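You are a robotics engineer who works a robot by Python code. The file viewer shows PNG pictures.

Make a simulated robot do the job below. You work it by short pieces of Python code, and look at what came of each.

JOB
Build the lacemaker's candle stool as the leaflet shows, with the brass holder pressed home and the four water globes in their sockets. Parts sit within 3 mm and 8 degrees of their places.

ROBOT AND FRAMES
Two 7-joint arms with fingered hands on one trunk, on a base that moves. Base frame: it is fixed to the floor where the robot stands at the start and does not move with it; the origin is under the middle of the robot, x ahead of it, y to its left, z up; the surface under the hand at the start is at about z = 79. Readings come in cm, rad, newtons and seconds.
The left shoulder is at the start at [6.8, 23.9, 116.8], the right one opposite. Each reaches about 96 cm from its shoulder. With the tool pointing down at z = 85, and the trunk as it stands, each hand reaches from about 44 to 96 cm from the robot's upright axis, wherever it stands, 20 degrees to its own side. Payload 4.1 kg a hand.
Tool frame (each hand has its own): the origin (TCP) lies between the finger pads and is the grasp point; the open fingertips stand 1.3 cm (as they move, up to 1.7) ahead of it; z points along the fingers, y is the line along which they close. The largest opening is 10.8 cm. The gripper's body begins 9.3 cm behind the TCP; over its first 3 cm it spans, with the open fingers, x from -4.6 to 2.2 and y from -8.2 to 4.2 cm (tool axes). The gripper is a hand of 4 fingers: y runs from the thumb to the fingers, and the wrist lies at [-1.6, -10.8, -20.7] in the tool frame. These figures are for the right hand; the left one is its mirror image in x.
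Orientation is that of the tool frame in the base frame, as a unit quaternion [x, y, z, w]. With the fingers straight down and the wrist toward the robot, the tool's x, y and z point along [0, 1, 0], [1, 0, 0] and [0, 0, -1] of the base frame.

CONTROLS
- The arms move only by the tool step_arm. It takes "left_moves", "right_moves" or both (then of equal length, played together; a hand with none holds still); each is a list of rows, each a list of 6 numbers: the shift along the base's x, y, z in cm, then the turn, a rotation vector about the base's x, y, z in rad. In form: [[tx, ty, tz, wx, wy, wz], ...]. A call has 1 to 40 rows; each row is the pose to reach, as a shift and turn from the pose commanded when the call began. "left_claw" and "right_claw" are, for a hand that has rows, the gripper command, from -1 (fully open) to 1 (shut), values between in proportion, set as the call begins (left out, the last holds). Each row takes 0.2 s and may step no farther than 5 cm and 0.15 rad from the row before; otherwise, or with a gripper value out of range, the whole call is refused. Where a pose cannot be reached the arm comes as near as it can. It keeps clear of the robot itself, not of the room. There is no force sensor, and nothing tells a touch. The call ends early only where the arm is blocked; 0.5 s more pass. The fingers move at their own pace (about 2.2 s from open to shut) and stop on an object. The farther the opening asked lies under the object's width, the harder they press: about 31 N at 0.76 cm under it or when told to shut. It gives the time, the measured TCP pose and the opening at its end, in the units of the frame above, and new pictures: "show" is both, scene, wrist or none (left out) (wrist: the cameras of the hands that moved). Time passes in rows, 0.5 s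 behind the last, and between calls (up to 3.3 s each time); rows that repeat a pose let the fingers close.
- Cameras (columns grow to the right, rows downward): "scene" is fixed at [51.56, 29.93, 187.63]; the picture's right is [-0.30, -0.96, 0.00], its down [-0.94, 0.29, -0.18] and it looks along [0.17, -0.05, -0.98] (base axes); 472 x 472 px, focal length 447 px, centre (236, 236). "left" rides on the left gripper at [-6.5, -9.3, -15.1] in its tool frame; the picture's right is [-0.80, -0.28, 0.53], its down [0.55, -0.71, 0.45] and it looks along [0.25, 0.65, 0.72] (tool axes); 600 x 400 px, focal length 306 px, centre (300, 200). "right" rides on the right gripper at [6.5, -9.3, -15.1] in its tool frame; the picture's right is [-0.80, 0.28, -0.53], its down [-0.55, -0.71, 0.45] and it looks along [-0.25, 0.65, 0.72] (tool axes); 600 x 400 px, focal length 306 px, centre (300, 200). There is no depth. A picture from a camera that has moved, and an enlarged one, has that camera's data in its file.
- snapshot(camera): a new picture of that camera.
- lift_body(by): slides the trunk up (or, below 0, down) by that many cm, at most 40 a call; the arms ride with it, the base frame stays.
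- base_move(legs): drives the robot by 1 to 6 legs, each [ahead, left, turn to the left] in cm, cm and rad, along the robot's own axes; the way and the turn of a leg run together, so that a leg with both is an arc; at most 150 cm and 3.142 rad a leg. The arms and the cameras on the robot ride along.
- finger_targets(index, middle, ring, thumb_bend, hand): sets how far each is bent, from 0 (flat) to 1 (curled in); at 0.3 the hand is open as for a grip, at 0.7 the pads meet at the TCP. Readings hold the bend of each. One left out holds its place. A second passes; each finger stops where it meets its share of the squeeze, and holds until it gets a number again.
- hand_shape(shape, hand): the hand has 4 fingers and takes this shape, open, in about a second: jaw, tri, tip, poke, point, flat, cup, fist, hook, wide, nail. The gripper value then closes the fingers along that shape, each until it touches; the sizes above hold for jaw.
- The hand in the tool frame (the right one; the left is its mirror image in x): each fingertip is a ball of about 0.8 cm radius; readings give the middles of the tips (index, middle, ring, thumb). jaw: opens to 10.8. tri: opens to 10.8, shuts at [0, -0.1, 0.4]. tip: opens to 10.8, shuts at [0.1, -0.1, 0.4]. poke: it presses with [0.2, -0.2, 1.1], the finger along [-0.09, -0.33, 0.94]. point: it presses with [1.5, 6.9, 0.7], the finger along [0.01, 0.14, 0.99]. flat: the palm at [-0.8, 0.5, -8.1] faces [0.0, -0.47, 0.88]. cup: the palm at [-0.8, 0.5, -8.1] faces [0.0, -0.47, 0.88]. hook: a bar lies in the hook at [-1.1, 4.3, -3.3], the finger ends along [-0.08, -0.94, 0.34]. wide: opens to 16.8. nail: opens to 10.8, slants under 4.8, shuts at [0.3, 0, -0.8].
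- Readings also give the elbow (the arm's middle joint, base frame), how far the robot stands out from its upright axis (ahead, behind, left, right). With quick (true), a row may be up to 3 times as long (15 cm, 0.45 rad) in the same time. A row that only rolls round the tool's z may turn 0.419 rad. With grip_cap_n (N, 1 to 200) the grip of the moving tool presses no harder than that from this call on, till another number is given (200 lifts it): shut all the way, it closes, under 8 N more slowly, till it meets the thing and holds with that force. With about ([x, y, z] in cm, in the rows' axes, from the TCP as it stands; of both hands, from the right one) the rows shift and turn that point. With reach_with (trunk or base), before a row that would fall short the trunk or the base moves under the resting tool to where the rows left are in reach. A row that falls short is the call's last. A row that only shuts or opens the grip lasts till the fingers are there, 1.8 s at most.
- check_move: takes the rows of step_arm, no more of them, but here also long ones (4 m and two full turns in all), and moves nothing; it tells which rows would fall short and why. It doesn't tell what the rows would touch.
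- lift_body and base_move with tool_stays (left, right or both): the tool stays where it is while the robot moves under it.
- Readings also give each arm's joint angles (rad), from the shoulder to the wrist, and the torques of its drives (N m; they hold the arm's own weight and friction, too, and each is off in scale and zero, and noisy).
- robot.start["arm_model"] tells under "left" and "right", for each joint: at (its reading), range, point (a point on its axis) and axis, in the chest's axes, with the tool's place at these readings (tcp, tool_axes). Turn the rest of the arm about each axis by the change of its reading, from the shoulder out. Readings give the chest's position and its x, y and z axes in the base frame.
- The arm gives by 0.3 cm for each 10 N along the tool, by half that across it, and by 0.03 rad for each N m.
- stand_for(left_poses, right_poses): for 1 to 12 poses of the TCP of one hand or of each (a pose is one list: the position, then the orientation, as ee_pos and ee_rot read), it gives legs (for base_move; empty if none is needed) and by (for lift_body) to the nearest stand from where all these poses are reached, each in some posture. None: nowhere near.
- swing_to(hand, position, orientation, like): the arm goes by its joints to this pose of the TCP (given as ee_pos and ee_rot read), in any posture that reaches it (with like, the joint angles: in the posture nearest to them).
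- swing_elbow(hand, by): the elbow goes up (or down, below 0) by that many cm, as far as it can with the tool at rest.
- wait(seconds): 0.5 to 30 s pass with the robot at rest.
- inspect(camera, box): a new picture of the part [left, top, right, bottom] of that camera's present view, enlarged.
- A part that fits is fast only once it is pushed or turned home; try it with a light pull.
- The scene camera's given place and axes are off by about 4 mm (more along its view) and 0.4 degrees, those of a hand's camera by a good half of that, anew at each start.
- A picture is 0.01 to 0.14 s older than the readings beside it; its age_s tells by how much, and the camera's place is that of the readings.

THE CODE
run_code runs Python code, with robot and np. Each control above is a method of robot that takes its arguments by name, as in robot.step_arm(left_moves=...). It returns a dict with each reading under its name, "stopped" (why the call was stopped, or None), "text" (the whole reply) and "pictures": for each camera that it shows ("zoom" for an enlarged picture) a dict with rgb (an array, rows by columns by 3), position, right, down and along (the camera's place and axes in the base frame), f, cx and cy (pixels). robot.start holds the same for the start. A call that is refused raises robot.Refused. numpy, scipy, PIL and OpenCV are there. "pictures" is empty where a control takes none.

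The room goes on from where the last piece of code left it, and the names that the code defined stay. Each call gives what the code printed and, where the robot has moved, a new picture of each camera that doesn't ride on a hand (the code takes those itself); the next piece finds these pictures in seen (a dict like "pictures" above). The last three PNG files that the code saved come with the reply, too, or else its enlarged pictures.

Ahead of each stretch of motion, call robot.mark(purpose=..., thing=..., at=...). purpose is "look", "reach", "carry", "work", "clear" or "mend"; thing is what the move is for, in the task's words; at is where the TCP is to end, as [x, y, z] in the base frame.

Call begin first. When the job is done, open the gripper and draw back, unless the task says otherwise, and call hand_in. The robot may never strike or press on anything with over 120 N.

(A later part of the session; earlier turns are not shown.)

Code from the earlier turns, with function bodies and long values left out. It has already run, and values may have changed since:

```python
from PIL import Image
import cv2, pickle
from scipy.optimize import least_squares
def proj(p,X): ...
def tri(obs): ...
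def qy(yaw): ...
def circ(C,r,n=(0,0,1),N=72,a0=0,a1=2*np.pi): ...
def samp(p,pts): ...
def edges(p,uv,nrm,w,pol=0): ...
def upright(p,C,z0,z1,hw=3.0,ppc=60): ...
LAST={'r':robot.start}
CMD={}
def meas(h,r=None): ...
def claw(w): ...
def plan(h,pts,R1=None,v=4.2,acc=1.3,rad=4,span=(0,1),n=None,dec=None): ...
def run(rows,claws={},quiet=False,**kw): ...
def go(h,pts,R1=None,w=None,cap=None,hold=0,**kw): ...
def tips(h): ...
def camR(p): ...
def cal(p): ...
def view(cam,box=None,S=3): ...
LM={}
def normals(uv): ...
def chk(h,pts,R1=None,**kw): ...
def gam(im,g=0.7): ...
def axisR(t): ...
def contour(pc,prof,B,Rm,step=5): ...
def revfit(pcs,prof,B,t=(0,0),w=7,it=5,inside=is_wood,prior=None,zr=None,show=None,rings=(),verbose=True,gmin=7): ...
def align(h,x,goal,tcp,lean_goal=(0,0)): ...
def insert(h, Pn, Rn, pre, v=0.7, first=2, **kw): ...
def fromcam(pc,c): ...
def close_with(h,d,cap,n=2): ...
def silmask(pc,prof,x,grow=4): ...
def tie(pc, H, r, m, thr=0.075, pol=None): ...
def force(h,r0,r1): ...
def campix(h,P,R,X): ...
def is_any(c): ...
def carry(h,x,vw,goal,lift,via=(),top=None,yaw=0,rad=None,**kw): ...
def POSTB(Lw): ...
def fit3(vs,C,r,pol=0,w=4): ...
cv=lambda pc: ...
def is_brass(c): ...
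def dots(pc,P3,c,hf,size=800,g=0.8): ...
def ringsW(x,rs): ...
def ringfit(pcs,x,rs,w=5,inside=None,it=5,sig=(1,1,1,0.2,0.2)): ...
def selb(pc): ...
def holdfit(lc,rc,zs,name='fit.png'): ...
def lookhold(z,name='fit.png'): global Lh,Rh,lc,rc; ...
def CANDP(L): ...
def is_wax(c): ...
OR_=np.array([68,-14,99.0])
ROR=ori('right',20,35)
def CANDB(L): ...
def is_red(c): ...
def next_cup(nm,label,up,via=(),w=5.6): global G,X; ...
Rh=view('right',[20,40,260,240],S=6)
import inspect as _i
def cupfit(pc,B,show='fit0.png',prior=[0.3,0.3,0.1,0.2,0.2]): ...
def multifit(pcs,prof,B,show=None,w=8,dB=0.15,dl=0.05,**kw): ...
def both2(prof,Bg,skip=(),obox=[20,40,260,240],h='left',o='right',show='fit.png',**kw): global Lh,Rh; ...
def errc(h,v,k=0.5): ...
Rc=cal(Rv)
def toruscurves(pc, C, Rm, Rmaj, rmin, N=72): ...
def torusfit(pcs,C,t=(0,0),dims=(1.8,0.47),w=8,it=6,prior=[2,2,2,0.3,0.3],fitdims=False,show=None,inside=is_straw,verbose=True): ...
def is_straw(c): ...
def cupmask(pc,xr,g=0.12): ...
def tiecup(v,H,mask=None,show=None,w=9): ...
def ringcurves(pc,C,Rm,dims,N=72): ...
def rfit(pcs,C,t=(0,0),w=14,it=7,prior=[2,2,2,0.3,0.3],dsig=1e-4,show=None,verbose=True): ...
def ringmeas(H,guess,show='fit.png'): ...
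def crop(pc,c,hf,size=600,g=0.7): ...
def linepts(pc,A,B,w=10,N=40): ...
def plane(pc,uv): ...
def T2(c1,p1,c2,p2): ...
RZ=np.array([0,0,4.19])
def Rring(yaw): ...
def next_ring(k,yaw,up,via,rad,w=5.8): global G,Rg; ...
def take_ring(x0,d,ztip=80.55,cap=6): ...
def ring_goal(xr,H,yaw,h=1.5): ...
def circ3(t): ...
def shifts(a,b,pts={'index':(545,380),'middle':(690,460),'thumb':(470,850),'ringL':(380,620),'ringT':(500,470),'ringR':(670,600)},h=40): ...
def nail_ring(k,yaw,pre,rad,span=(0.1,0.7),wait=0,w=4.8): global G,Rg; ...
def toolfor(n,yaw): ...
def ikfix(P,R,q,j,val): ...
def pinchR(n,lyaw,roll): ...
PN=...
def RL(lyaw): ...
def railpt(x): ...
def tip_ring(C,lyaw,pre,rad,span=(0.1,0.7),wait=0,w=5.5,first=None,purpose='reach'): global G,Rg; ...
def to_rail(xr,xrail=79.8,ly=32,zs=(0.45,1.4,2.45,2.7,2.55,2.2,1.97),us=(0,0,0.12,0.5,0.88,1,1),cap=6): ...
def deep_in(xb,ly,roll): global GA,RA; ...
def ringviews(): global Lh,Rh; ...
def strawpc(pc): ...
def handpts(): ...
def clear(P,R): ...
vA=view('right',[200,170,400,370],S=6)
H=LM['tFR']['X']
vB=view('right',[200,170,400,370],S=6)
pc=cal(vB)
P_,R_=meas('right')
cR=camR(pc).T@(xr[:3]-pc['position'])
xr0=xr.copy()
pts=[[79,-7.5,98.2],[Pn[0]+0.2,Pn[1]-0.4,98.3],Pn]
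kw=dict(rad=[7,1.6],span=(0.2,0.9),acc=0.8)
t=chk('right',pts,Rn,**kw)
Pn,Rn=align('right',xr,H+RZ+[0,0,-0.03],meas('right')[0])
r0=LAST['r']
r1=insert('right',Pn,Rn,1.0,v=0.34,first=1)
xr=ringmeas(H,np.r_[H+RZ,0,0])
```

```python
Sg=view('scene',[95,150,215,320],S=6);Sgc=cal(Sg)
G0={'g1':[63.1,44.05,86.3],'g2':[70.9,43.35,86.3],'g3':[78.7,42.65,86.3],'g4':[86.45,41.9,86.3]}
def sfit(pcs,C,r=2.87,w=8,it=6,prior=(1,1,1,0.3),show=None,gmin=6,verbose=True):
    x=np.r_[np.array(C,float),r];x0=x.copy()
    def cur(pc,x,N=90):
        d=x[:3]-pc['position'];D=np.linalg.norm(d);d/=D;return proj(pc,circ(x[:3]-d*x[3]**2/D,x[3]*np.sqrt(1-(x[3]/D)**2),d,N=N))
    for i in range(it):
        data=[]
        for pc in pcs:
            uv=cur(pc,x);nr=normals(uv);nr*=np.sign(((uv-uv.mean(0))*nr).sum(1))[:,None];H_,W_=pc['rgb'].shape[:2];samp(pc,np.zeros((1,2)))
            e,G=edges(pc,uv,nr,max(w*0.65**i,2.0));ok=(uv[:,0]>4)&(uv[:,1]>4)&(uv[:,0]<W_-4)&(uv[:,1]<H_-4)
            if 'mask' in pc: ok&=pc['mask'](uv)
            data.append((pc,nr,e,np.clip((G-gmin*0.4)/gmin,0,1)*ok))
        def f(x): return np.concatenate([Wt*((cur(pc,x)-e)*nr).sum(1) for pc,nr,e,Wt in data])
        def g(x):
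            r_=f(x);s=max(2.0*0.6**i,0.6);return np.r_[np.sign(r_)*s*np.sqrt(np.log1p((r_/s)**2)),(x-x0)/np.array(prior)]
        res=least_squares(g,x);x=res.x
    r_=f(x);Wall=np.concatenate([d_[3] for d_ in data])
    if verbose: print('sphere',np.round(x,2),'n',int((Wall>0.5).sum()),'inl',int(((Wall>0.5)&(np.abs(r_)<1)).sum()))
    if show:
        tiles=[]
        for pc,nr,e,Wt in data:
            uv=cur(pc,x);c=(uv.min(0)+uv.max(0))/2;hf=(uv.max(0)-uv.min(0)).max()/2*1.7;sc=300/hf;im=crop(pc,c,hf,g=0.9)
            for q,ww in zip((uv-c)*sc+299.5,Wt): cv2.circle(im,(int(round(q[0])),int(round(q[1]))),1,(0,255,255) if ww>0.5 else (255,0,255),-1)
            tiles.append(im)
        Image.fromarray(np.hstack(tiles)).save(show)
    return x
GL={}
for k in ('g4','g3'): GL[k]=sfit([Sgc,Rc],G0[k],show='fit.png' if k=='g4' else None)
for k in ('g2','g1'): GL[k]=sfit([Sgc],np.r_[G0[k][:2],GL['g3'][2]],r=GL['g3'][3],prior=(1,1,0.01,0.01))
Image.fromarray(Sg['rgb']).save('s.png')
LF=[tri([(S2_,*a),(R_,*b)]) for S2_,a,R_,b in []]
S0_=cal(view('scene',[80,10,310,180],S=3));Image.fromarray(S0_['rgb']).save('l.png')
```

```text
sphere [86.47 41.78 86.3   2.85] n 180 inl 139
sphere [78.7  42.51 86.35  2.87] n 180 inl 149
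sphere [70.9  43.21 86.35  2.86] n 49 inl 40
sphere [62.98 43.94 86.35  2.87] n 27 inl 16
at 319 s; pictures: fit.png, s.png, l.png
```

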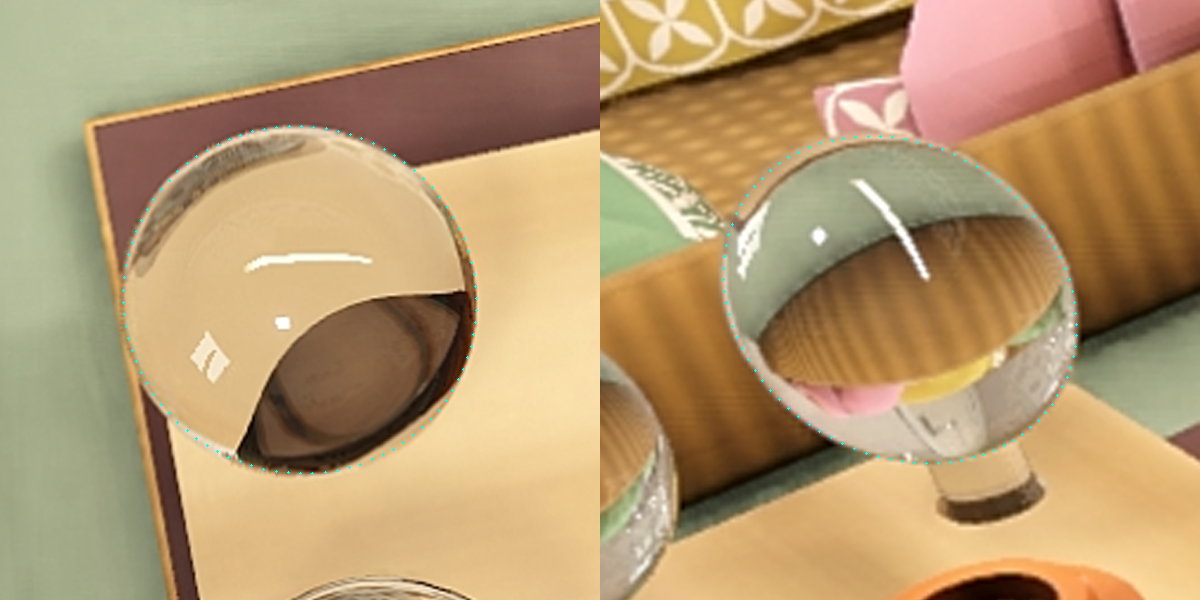

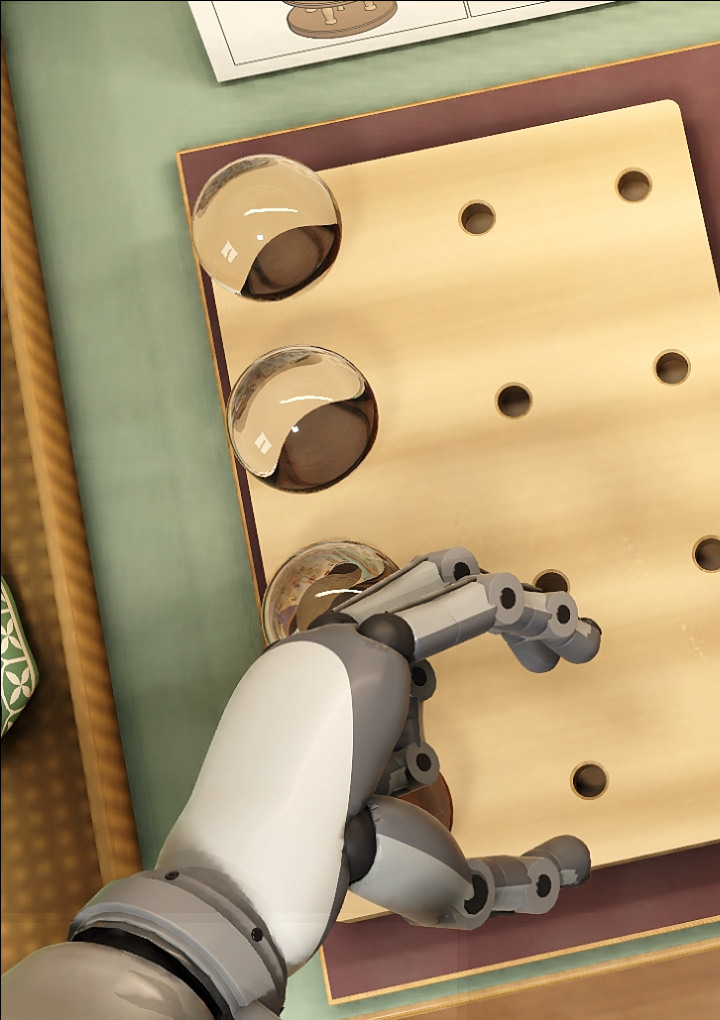

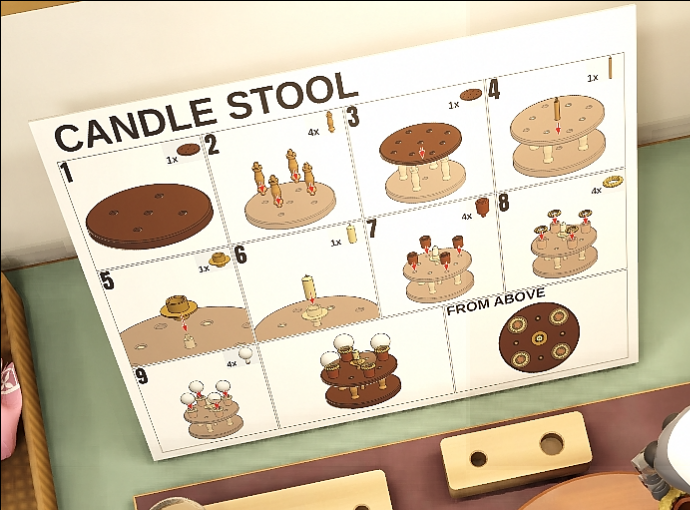

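```python
GL['g1'][:3]=[63.12,43.93,86.33]
for k in GL: GL[k][2]=86.32
RG55=qy(np.radians(55));CG=np.array([0.15,0.0,0.0])
G=GL['g4'][:3]-RG55.apply(CG)
robot.mark(purpose='reach',thing='water globe',at=list(map(float,G)))
a=plan('left',[[G[0]-0.3,G[1],96],G],RG55,rad=5.5,span=(0,0.75),dec=0.6)
p=CMD['right'][0]
b=[[0.]*6]*3+plan('right',[p+[0,0,4.4],OR_],ROR,rad=2,span=(0.2,1),n=len(a)-3);print(len(a))
t=robot.check_move(left_moves=a,right_moves=b)['text'].split('\n')[0];print(t);assert 'every row' in t
run({'left':a,'right':b},{'left':claw(7.2),'right':claw(5.5)})
vw=view('left');pc=cal(vw);Rh=view('right',[60,50,200,170],S=6);rc=cal(Rh)
xs=sfit([pc,rc],GL['g4'][:3],prior=(1,1,1,0.02),w=12,show='fit.png')
P_,R_=meas('left');print(R_.inv().apply(xs[:3]-P_),tips('left').tolist())
Image.fromarray(cv2.resize(vw['rgb'],(1200,800),interpolation=cv2.INTER_AREA)).save('v.png')
Ro=view('right',[20,40,260,280],S=5);Image.fromarray(gam(Ro['rgb'],0.85)).save('r.png')
```

```text
20
every row is in reach
t=323.9 left pos [86.69 41.71 86.17] err [ 0.09  0.02 -0.15] rot err [-0.001  0.003  0.002] gap 7.12 elbow [ 50.  51. 109.] stopped None
t=323.9 right pos [ 67.78 -14.    98.97] err [-0.22  0.   -0.03] rot err [ 0.004  0.005 -0.002] gap 5.6 elbow [ 35. -50. 115.] stopped None
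sphere [86.45 41.98 86.27  2.88] n 137 inl 106
[ 0.352  0.088 -0.104] [[-1.06, 4.49, 0.39], [0.84, 4.31, 0.47], [2.75, -0.79, -6.02], [0.49, -4.42, 0.31]]
at 324 s; pictures: scene, fit.png, v.png, r.png
```

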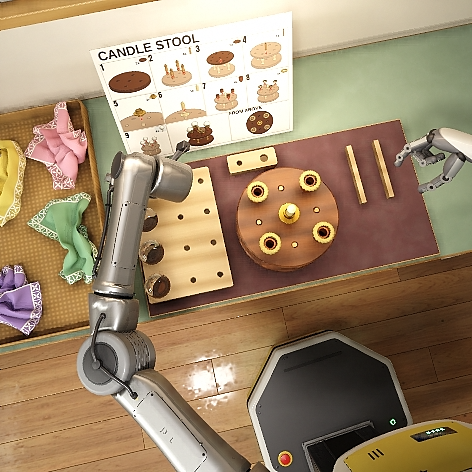

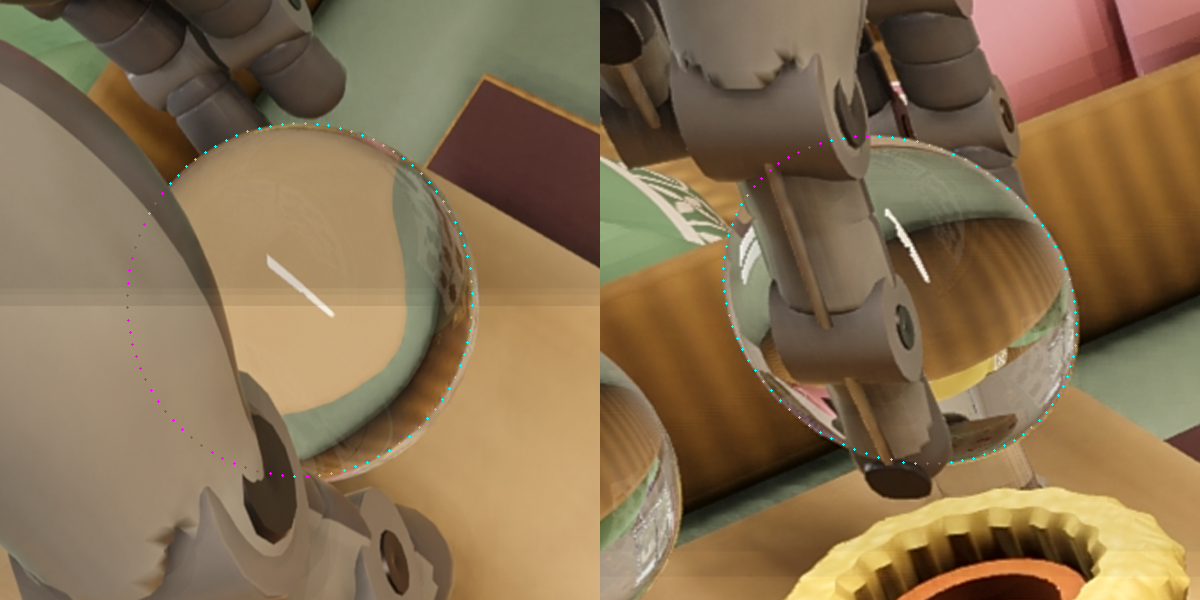

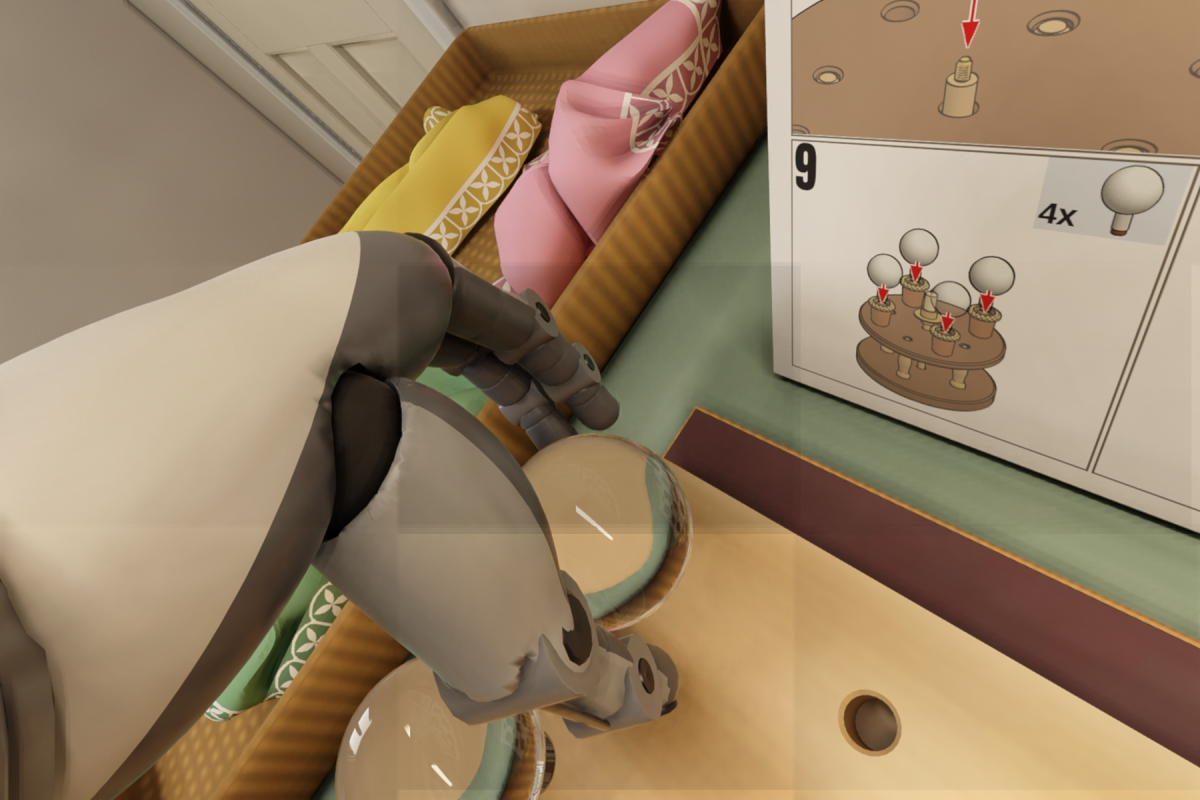

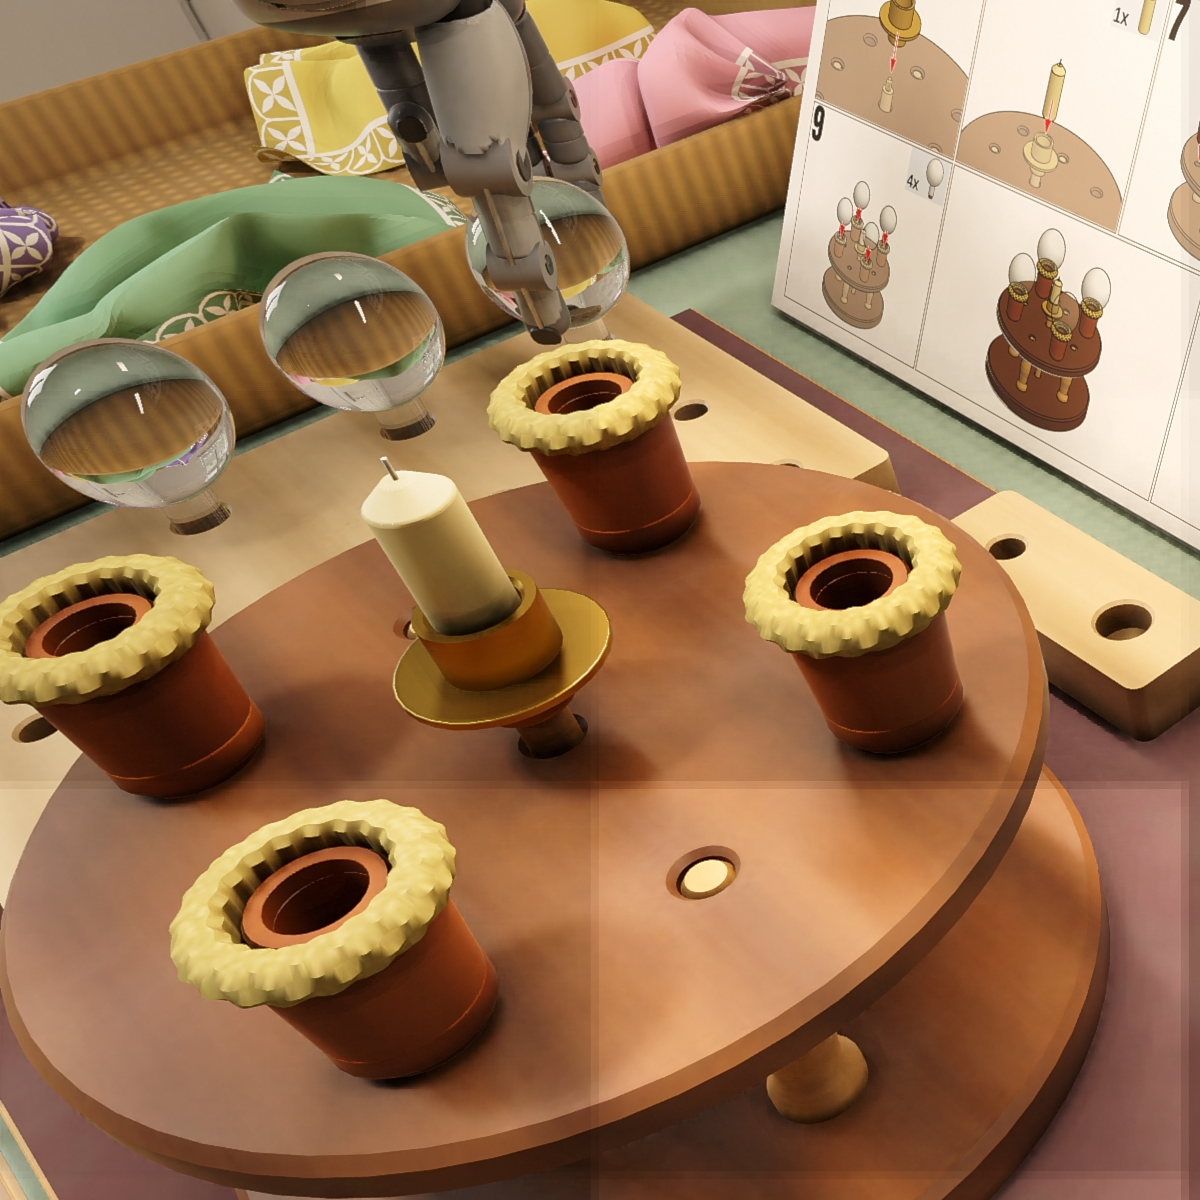

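```python
xl0=sfit([pc],xs[:3],r=2.88,prior=(1,1,0.02,0.01),w=6);c0=R_.inv().apply(xl0[:3]-P_);print(c0)
close_with('left',[0,0,0],10,n=1)
vw=view('left',[200,160,400,360],S=6);pc=cal(vw);Rh=view('right',[60,50,200,170],S=6);rc=cal(Rh)
xs2=sfit([pc,rc],xs[:3],r=2.88,prior=(1,1,1,0.02),w=14,show='fit.png')
P_,R_=meas('left');print(R_.inv().apply(xs2[:3]-P_),xs2[:3]-xs[:3],circ3(tips('left')[[0,1,3]]))
Lz=view('left',[510,70,600,130],S=6);Image.fromarray(cv2.resize(Lz['rgb'],None,fx=2,fy=2,interpolation=cv2.INTER_CUBIC)).save('l.png')
```

```text
sphere [86.44 41.99 86.27  2.88] n 58 inl 46
[ 0.364  0.088 -0.102]
t=326.4 left pos [86.69 41.72 86.15] err [ 0.09  0.03 -0.17] rot err [0.001 0.002 0.002] gap 5.06 elbow [ 50.  51. 109.] stopped None
[[-0.99, 3.16, 0.37], [0.88, 3.29, 0.43], [2.68, -0.51, -7.08], [0.37, -3.48, 0.31]]
sphere [86.45 41.9  86.29  2.87] n 127 inl 98
[ 0.302  0.011 -0.144] [-0.003 -0.081  0.02 ] [ 0.17 -0.06  3.42]
at 326 s; pictures: scene, fit.png, l.png
```

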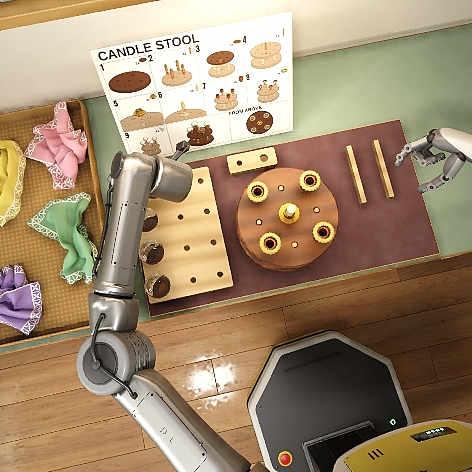

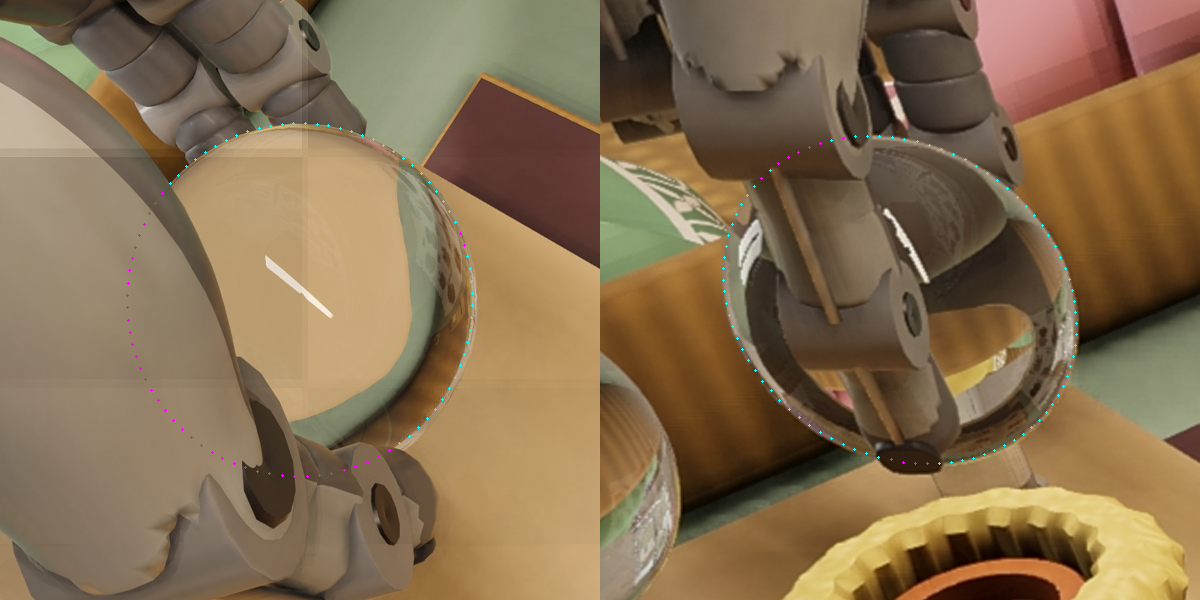

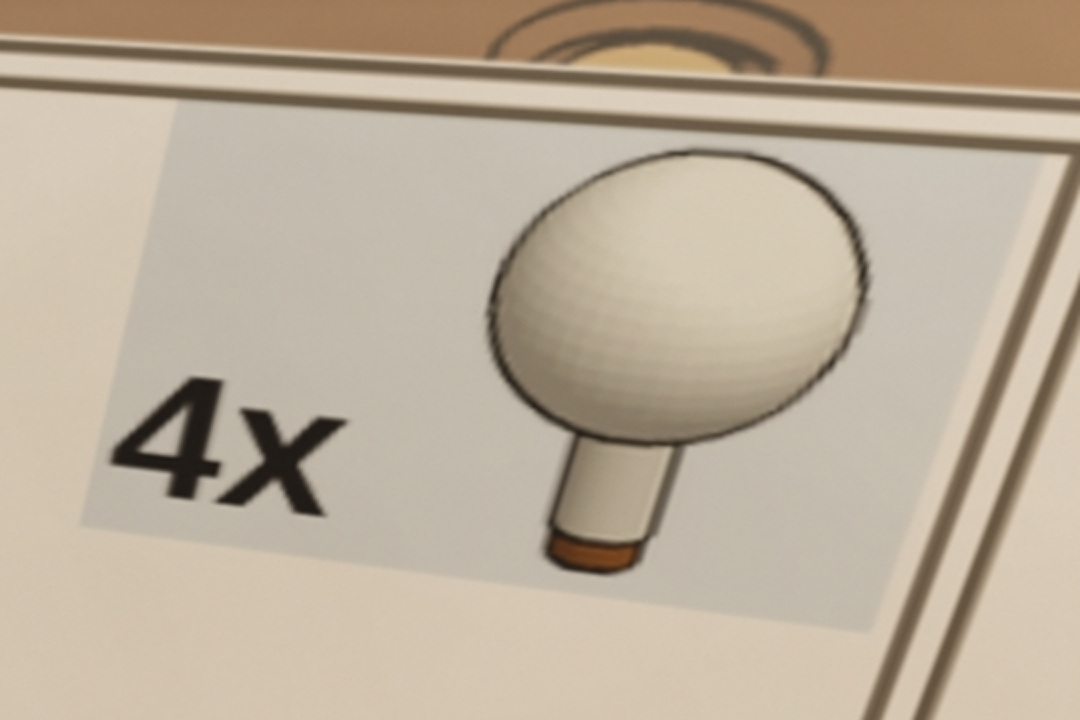

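```python
H=LM['tFR']['X']
robot.mark(purpose='carry',thing='water globe',at=list(map(float,H+[0,0,7])))
cS=camR(pc).T@(xs2[:3]-pc['position'])
r0=LAST['r']
r1=go('left',[CMD['left'][0]+[0,0,5.0]],acc=0.35,v=1.2);print(force('left',r0,r1),tips('left').tolist())
vw=view('left',[200,160,400,360],S=6);pc=cal(vw);Rh=view('right',[80,40,180,130],S=6);rc=cal(Rh)
xs3=sfit([pc,rc],fromcam(pc,cS),r=2.88,prior=(1,1,1,0.02),w=14,show='fit.png');print(camR(pc).T@(xs3[:3]-pc['position'])-cS)
Image.fromarray(gam(upright(rc,xs3[:3],xs3[2]-7.5,xs3[2]+1,hw=3.5,ppc=110),0.9)).save('r.png')
```

```text
t=328.5 left pos [86.69 41.76 91.22] err [ 0.09  0.07 -0.1 ] rot err [0.001 0.002 0.002] gap 5.03 elbow [ 50.  51. 112.] stopped None
[ 1.316 -0.471 -1.379] [[-0.99, 3.16, 0.37], [0.88, 3.29, 0.43], [2.71, -0.44, -7.1], [0.35, -3.59, 0.4]]
sphere [86.42 42.1  91.2   2.8 ] n 128 inl 87
[ 0.036 -0.062  0.059]
at 329 s; pictures: scene, fit.png, r.png
```

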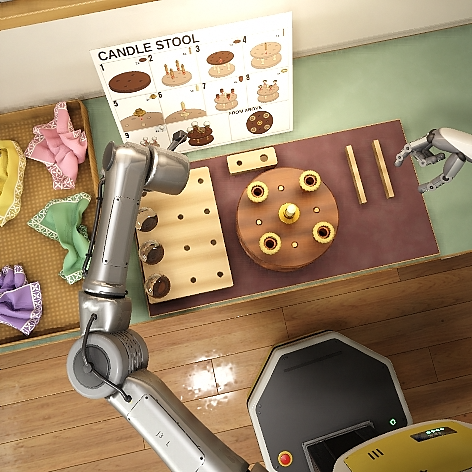

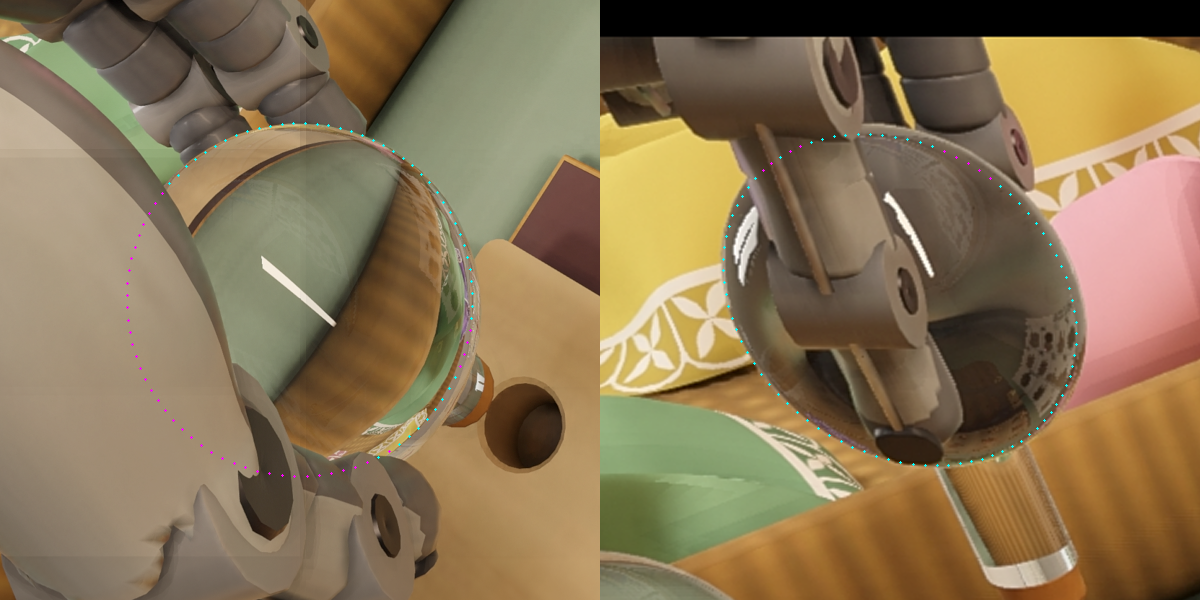

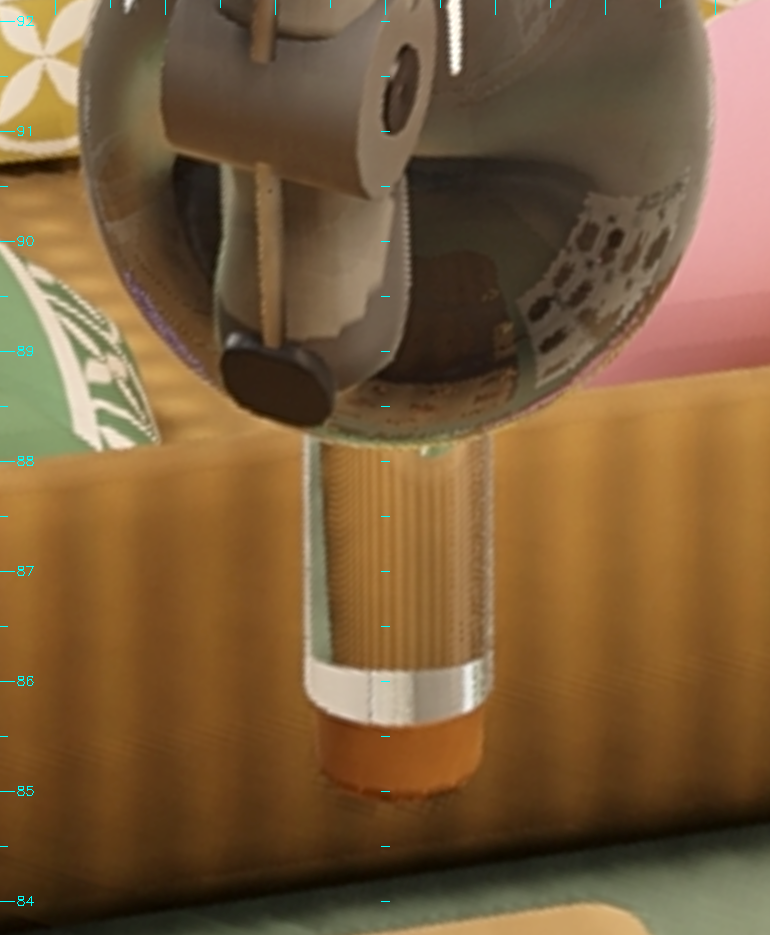

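```python
Rh=view('right',[80,30,180,140],S=6);rc=cal(Rh)
an=np.radians(np.linspace(-72.6,88,33))
GLOBE=[(0.66,-6.07),(0.72,-6.0),(0.77,-5.4),(0.86,-5.36),(0.86,-2.75)]+[(2.88*np.cos(a),2.88*np.sin(a)) for a in an]
x,_=revfit([pc,rc],GLOBE,fromcam(pc,cS),w=8,it=6,inside=None,show='fit.png')
```

```text
B [86.3  41.84 91.45] lean deg [-0.3 -0.3] n 291 med res 0.64 sd [0.   0.01 0.01 0.05 0.05]
at 329 s; pictures: fit.png
```

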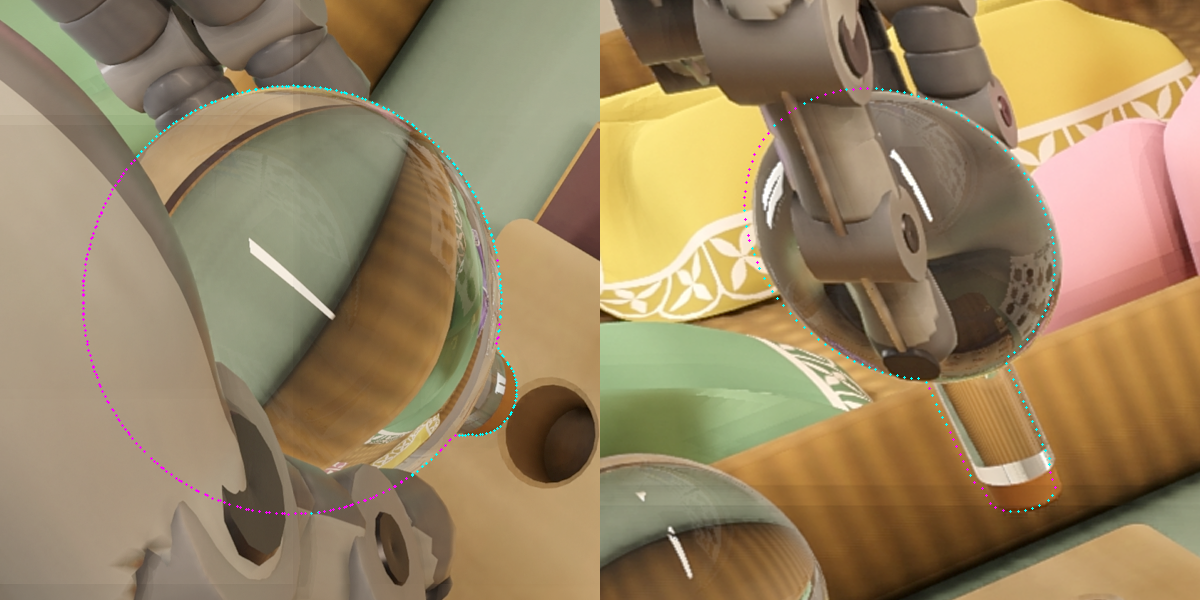

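```python
x,_=revfit([pc],GLOBE,x[:3],prior=[0.2,0.2,0.2,0.01,0.01],w=5,it=5,inside=None)
cS=camR(pc).T@(x[:3]-pc['position']);P_,R_=meas('left');cT=R_.inv().apply(x[:3]-P_);print(cT)
MZ=np.array([0,0,4.05]);HOV=11.7
Rn=qy(0);Pn=H+[0,0,HOV]-Rn.apply(cT)
p=CMD['left'][0]
pts=[[85.5,39,103.3],[80,16,103.6],[Pn[0]+0.3,Pn[1]+0.5,103.4],Pn];kw=dict(rad=[8,8,1.2],span=(0.1,0.85),acc=0.6,v=3.6)
t=chk('left',pts,Rn,**kw);print(t);assert 'every row' in t
go('left',pts,Rn,**kw);print(tips('left').tolist())
print(campix('right',*meas('right'),H+[0,0,4]),campix('right',*meas('right'),H+[0,0,15]))
Lh=view('left',[220,160,440,360],S=6);Rh=view('right',[120,70,240,200],S=6)
Image.fromarray(gam(Lh['rgb'],0.85)).save('l.png');Image.fromarray(cv2.resize(gam(Rh['rgb'],0.85),None,fx=1.5,fy=1.5,interpolation=cv2.INTER_CUBIC)).save('r.png');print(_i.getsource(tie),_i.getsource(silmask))
```

```text
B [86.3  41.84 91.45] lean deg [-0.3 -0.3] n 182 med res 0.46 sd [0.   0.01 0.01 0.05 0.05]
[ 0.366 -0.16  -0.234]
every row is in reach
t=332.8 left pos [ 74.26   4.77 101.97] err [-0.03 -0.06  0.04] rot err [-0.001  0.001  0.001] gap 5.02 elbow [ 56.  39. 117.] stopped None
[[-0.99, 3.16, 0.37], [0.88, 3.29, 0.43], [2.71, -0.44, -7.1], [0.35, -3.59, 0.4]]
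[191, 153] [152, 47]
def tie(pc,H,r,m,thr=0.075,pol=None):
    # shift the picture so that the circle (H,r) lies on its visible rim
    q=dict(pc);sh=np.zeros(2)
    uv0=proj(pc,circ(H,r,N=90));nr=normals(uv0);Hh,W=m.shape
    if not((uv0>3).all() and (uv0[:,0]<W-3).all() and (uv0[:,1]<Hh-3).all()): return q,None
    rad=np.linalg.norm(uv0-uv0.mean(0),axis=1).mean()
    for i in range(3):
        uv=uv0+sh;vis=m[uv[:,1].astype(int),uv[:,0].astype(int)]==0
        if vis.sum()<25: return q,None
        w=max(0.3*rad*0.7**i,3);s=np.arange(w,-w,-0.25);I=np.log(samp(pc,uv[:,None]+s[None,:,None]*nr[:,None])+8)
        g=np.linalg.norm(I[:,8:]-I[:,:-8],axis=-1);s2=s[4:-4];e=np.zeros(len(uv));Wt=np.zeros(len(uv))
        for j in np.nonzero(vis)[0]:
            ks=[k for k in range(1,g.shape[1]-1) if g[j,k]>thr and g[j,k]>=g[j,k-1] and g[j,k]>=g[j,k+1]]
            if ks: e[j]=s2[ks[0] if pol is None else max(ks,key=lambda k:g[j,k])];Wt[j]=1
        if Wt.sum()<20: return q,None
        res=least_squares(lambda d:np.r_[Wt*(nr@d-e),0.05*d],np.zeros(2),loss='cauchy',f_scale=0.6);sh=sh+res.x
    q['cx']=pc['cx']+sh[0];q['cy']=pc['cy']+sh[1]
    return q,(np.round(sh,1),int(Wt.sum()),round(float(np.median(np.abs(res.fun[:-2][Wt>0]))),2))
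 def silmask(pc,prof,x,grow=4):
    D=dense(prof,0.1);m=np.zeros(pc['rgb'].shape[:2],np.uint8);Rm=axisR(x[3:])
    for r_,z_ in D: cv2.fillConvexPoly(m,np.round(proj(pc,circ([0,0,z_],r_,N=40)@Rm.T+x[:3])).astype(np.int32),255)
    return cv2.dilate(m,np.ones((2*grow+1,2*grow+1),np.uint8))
at 333 s; pictures: scene, l.png, r.png
```

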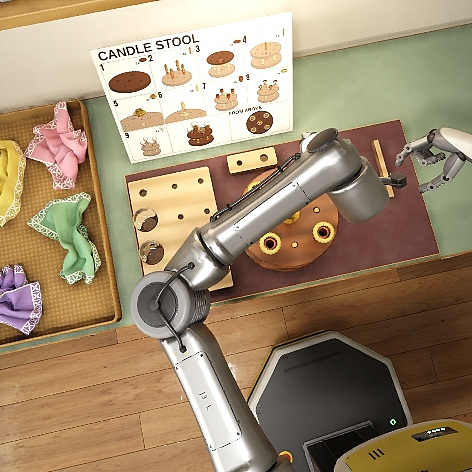

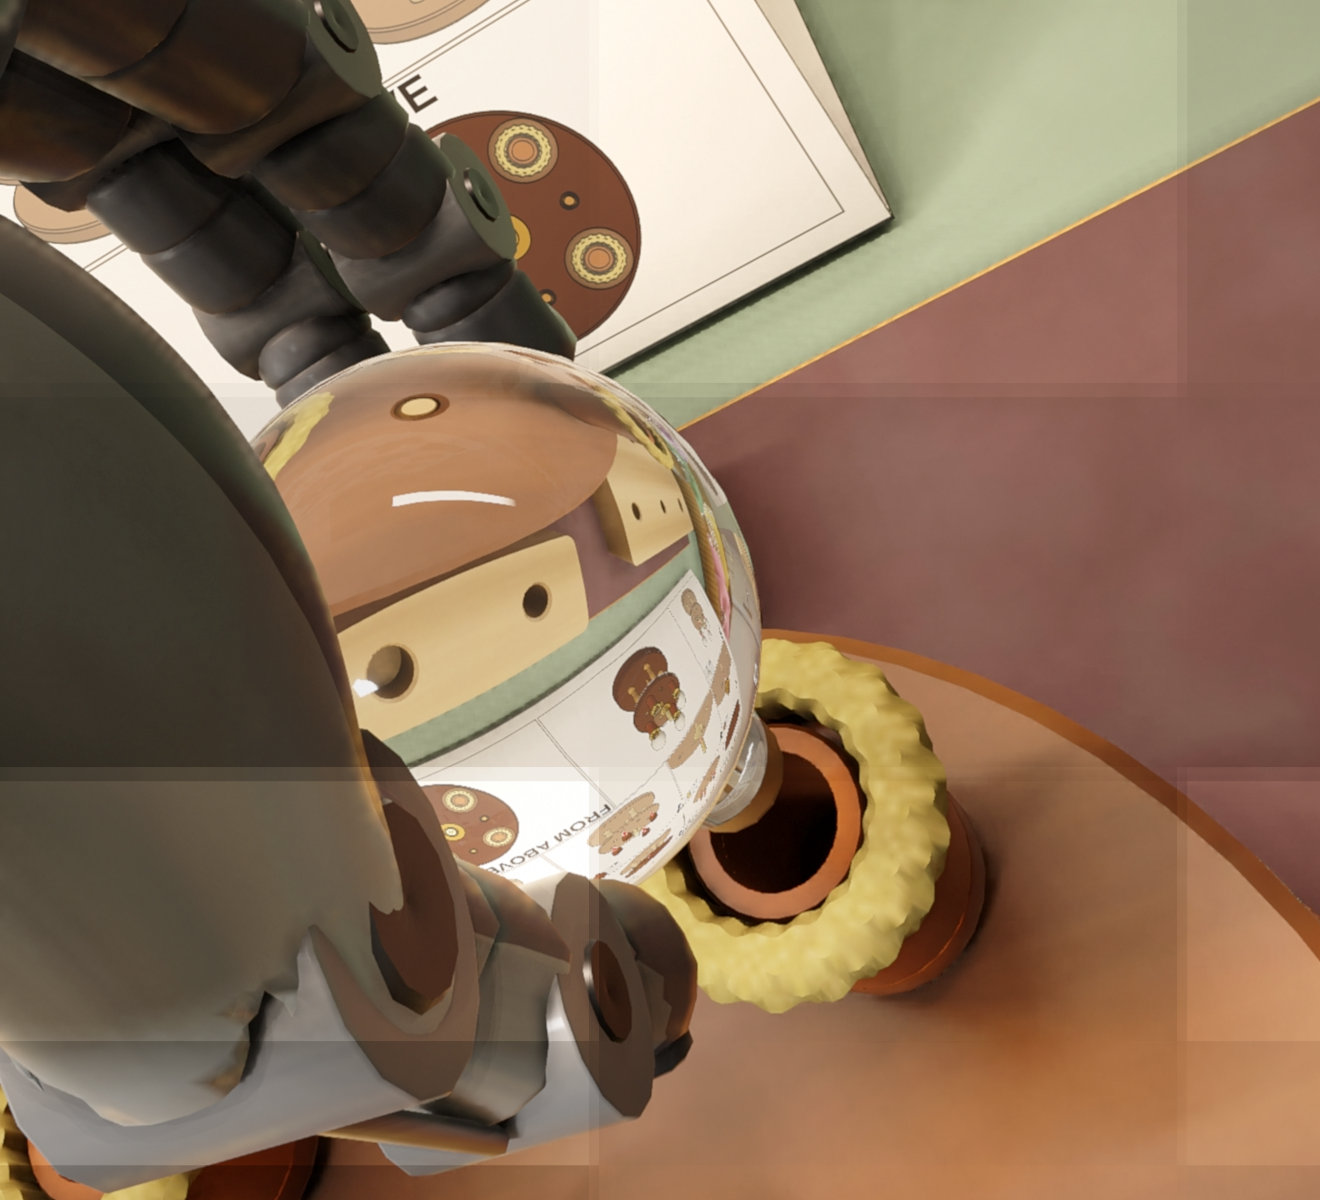

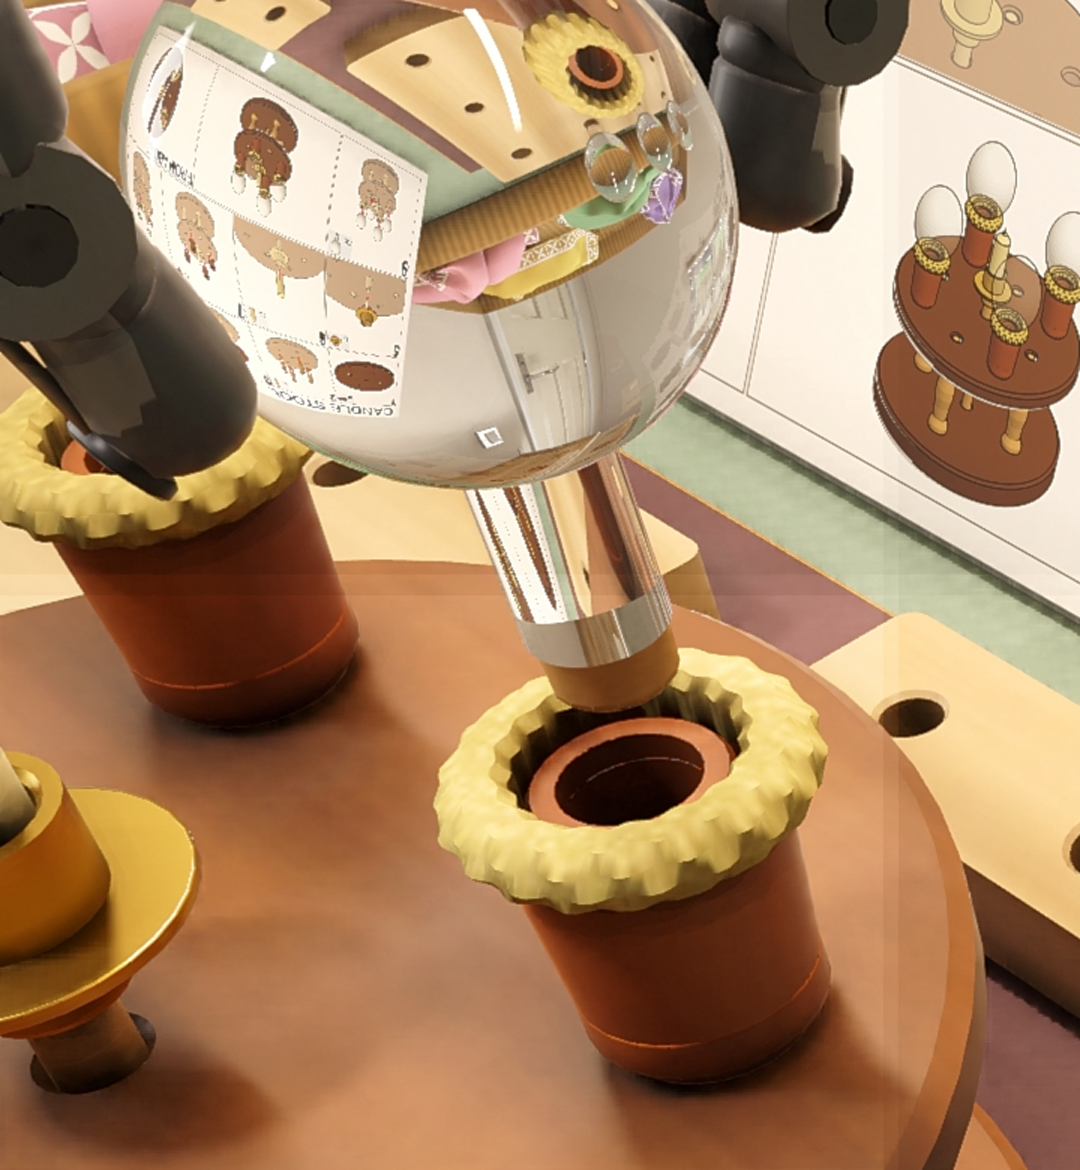

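```python
def tiemouth(v,H,x,verbose=True):
    pc=cal(v);samp(pc,np.zeros((1,2)));m=silmask(pc,GLOBE,x,grow=8);P=circ(H+MZ,0.89,N=90);sh=np.zeros(2);uv0=proj(pc,P);nr=normals(uv0);nr*=np.sign(((uv0-uv0.mean(0))*nr).sum(1))[:,None]
    for i in range(5):
        uv=uv0+sh;vis=m[uv[:,1].astype(int).clip(0,m.shape[0]-1),uv[:,0].astype(int).clip(0,m.shape[1]-1)]==0
        e,G=edges(pc,uv,nr,max(16*0.6**i,3),pol=1);c=samp(pc,e+3.5*nr);ci=samp(pc,e-3.5*nr)
        Wt=vis*(G>8)*(c[:,0]>1.3*c[:,1])*(ci.sum(1)<0.62*c.sum(1))
        if Wt.sum()<12: print('no tie',v['cam']);return pc
        res=least_squares(lambda d:np.r_[Wt*(((uv+d)-e)*nr).sum(1),0.02*d],np.zeros(2),loss='cauchy',f_scale=0.8);sh=sh+res.x
    D=(H+MZ-pc['position'])@pc['along'];t=-(sh[0]*pc['right']+sh[1]*pc['down'])*D/pc['f']
    pc['position']=pc['position']+t
    if verbose: print('tie',v['cam'],np.round(t,2),int(Wt.sum()),'res %.2f'%np.median(np.abs(res.fun[:-2][Wt>0])))
    return pc
def globemeas(H,x,zr=None,show='fit.png'):
    pcs=[tiemouth(v,H,x) for v in (Lh,Rh)]
    x=multifit(pcs,GLOBE,x[:3],w=9,dB=0.12,dl=0.025,inside=None,zr=zr)
    tiles=[]
    for pc in pcs:
        M,nr=contour(pc,GLOBE,x[:3],axisR(x[3:]));W=M@axisR(x[3:]).T+x[:3]
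        c=proj(pc,(x[:3]+H+MZ)/2-[0,0,0.8]);hf=np.linalg.norm(proj(pc,H+MZ+pc['right']*4.2)-proj(pc,H+MZ))
        tiles.append(dots(pc,[W,circ(H+MZ,0.89),circ([0,0,-5.36],0.86)@axisR(x[3:]).T+x[:3]],c,hf,size=800,g=0.85))
    Image.fromarray(np.hstack(tiles)).save(show)
    tip=x[:3]+axisR(x[3:])@[0,0,-5.7];print('centre',np.round(x[:3]-H,2),'cork',np.round(tip-H-MZ,2),'lean',np.round(np.degrees(x[3:]),1));return x
Rh=view('right',[115,40,235,190],S=6)
x=globemeas(H,np.r_[fromcam(cal(Lh),cS),0,0])
```

```text
tie left [ 0.04 -0.01  0.04] 60 res 0.25
tie right [ 0.03 -0.02  0.01] 70 res 0.01
(325, [74.31, 5.03, 102.02], [-0.3, 0.1])
(322, [74.31, 5.04, 102.01], [-0.3, 0.3])
(315, [74.31, 5.03, 102.02], [-0.3, 0.1])
B [ 74.31   5.03 102.02] lean deg [-0.2  0.2] n 456 med res 0.63 sd [0.   0.   0.   0.04 0.05]
centre [ 0.18 -0.17 11.56] cork [ 0.21 -0.19  1.81] lean [-0.2  0.2]
at 333 s; pictures: fit.png
```

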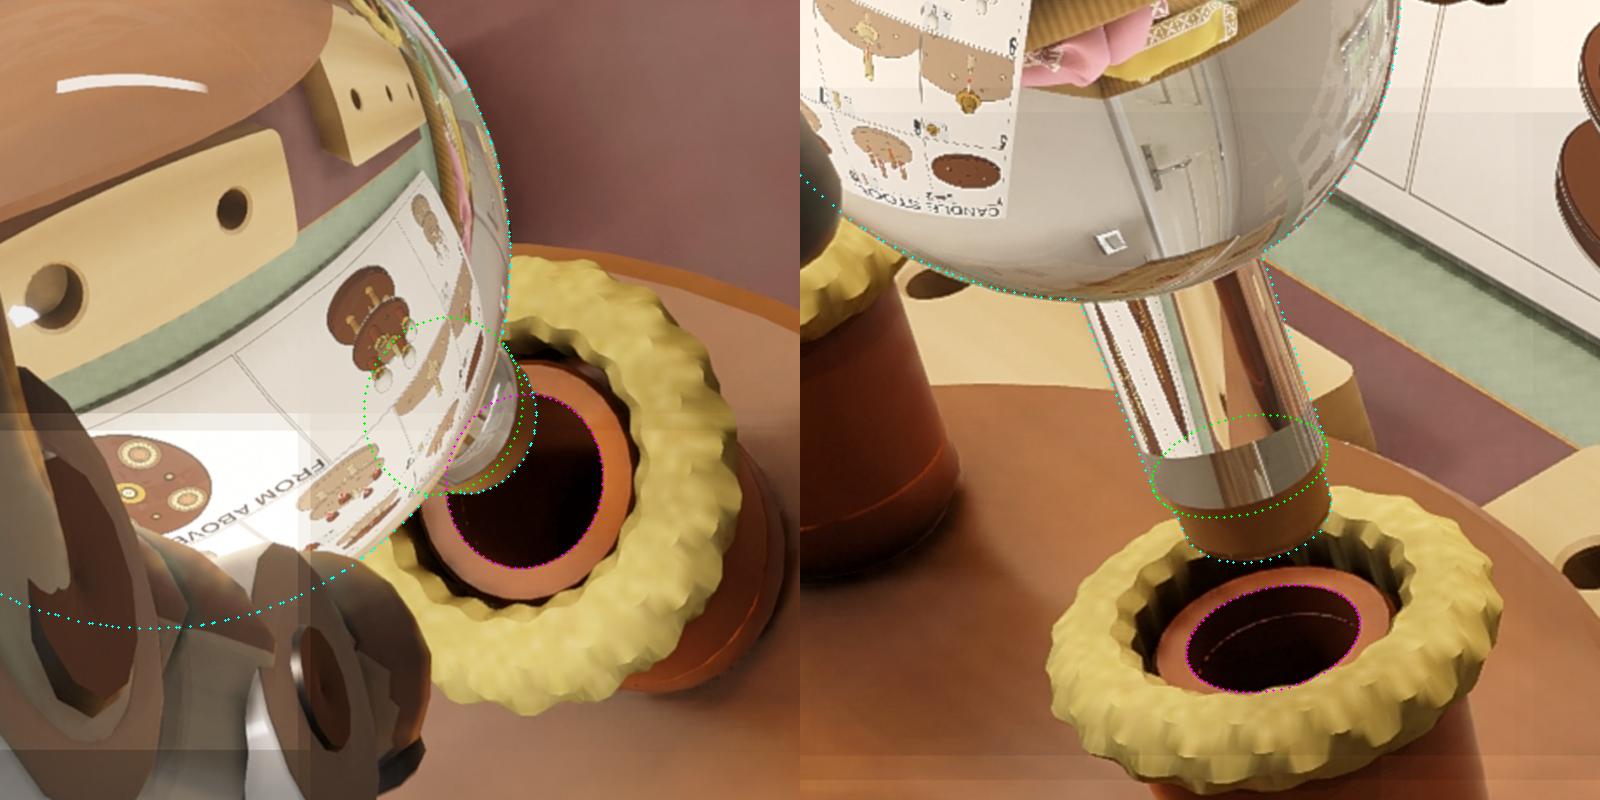

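```python
GLOBE=[(0.66,-6.02),(0.72,-5.95),(0.76,-5.31),(0.84,-5.28),(0.84,-2.75)]+[(2.88*np.cos(a),2.88*np.sin(a)) for a in an]
Pn,Rn=align('left',x,H+[0,0,9.82],meas('left')[0])
r0=LAST['r'];r1=insert('left',Pn,Rn,1.0,v=0.35,first=2);print(force('left',r0,r1))
Lh=view('left',[220,160,440,360],S=6);Rh=view('right',[115,40,235,190],S=6)
x=globemeas(H,np.r_[H+[0,0,9.82],0,0],zr=(-5.6,5))
```

```text
t=334.3 left pos [ 74.13   4.85 100.19] err [ 0.03 -0.14 -0.  ] rot err [ 0.005 -0.001  0.006] gap 5.02 elbow [ 56.  39. 116.] stopped None
[ 0.263 -0.854 -0.131]
no tie left
no tie right
(272, [74.12, 5.17, 100.31], [0.6, 1.6])
(272, [74.12, 5.17, 100.31], [-0.9, -1.0])
(270, [74.12, 5.17, 100.31], [-0.6, -0.4])
B [ 74.12   5.17 100.31] lean deg [-1.  -1.1] n 360 med res 0.38 sd [0.   0.   0.   0.09 0.16]
centre [-0.01 -0.02  9.84] cork [0.09 0.09 0.09] lean [-1.  -1.1]
at 334 s; pictures: scene, fit.png
```

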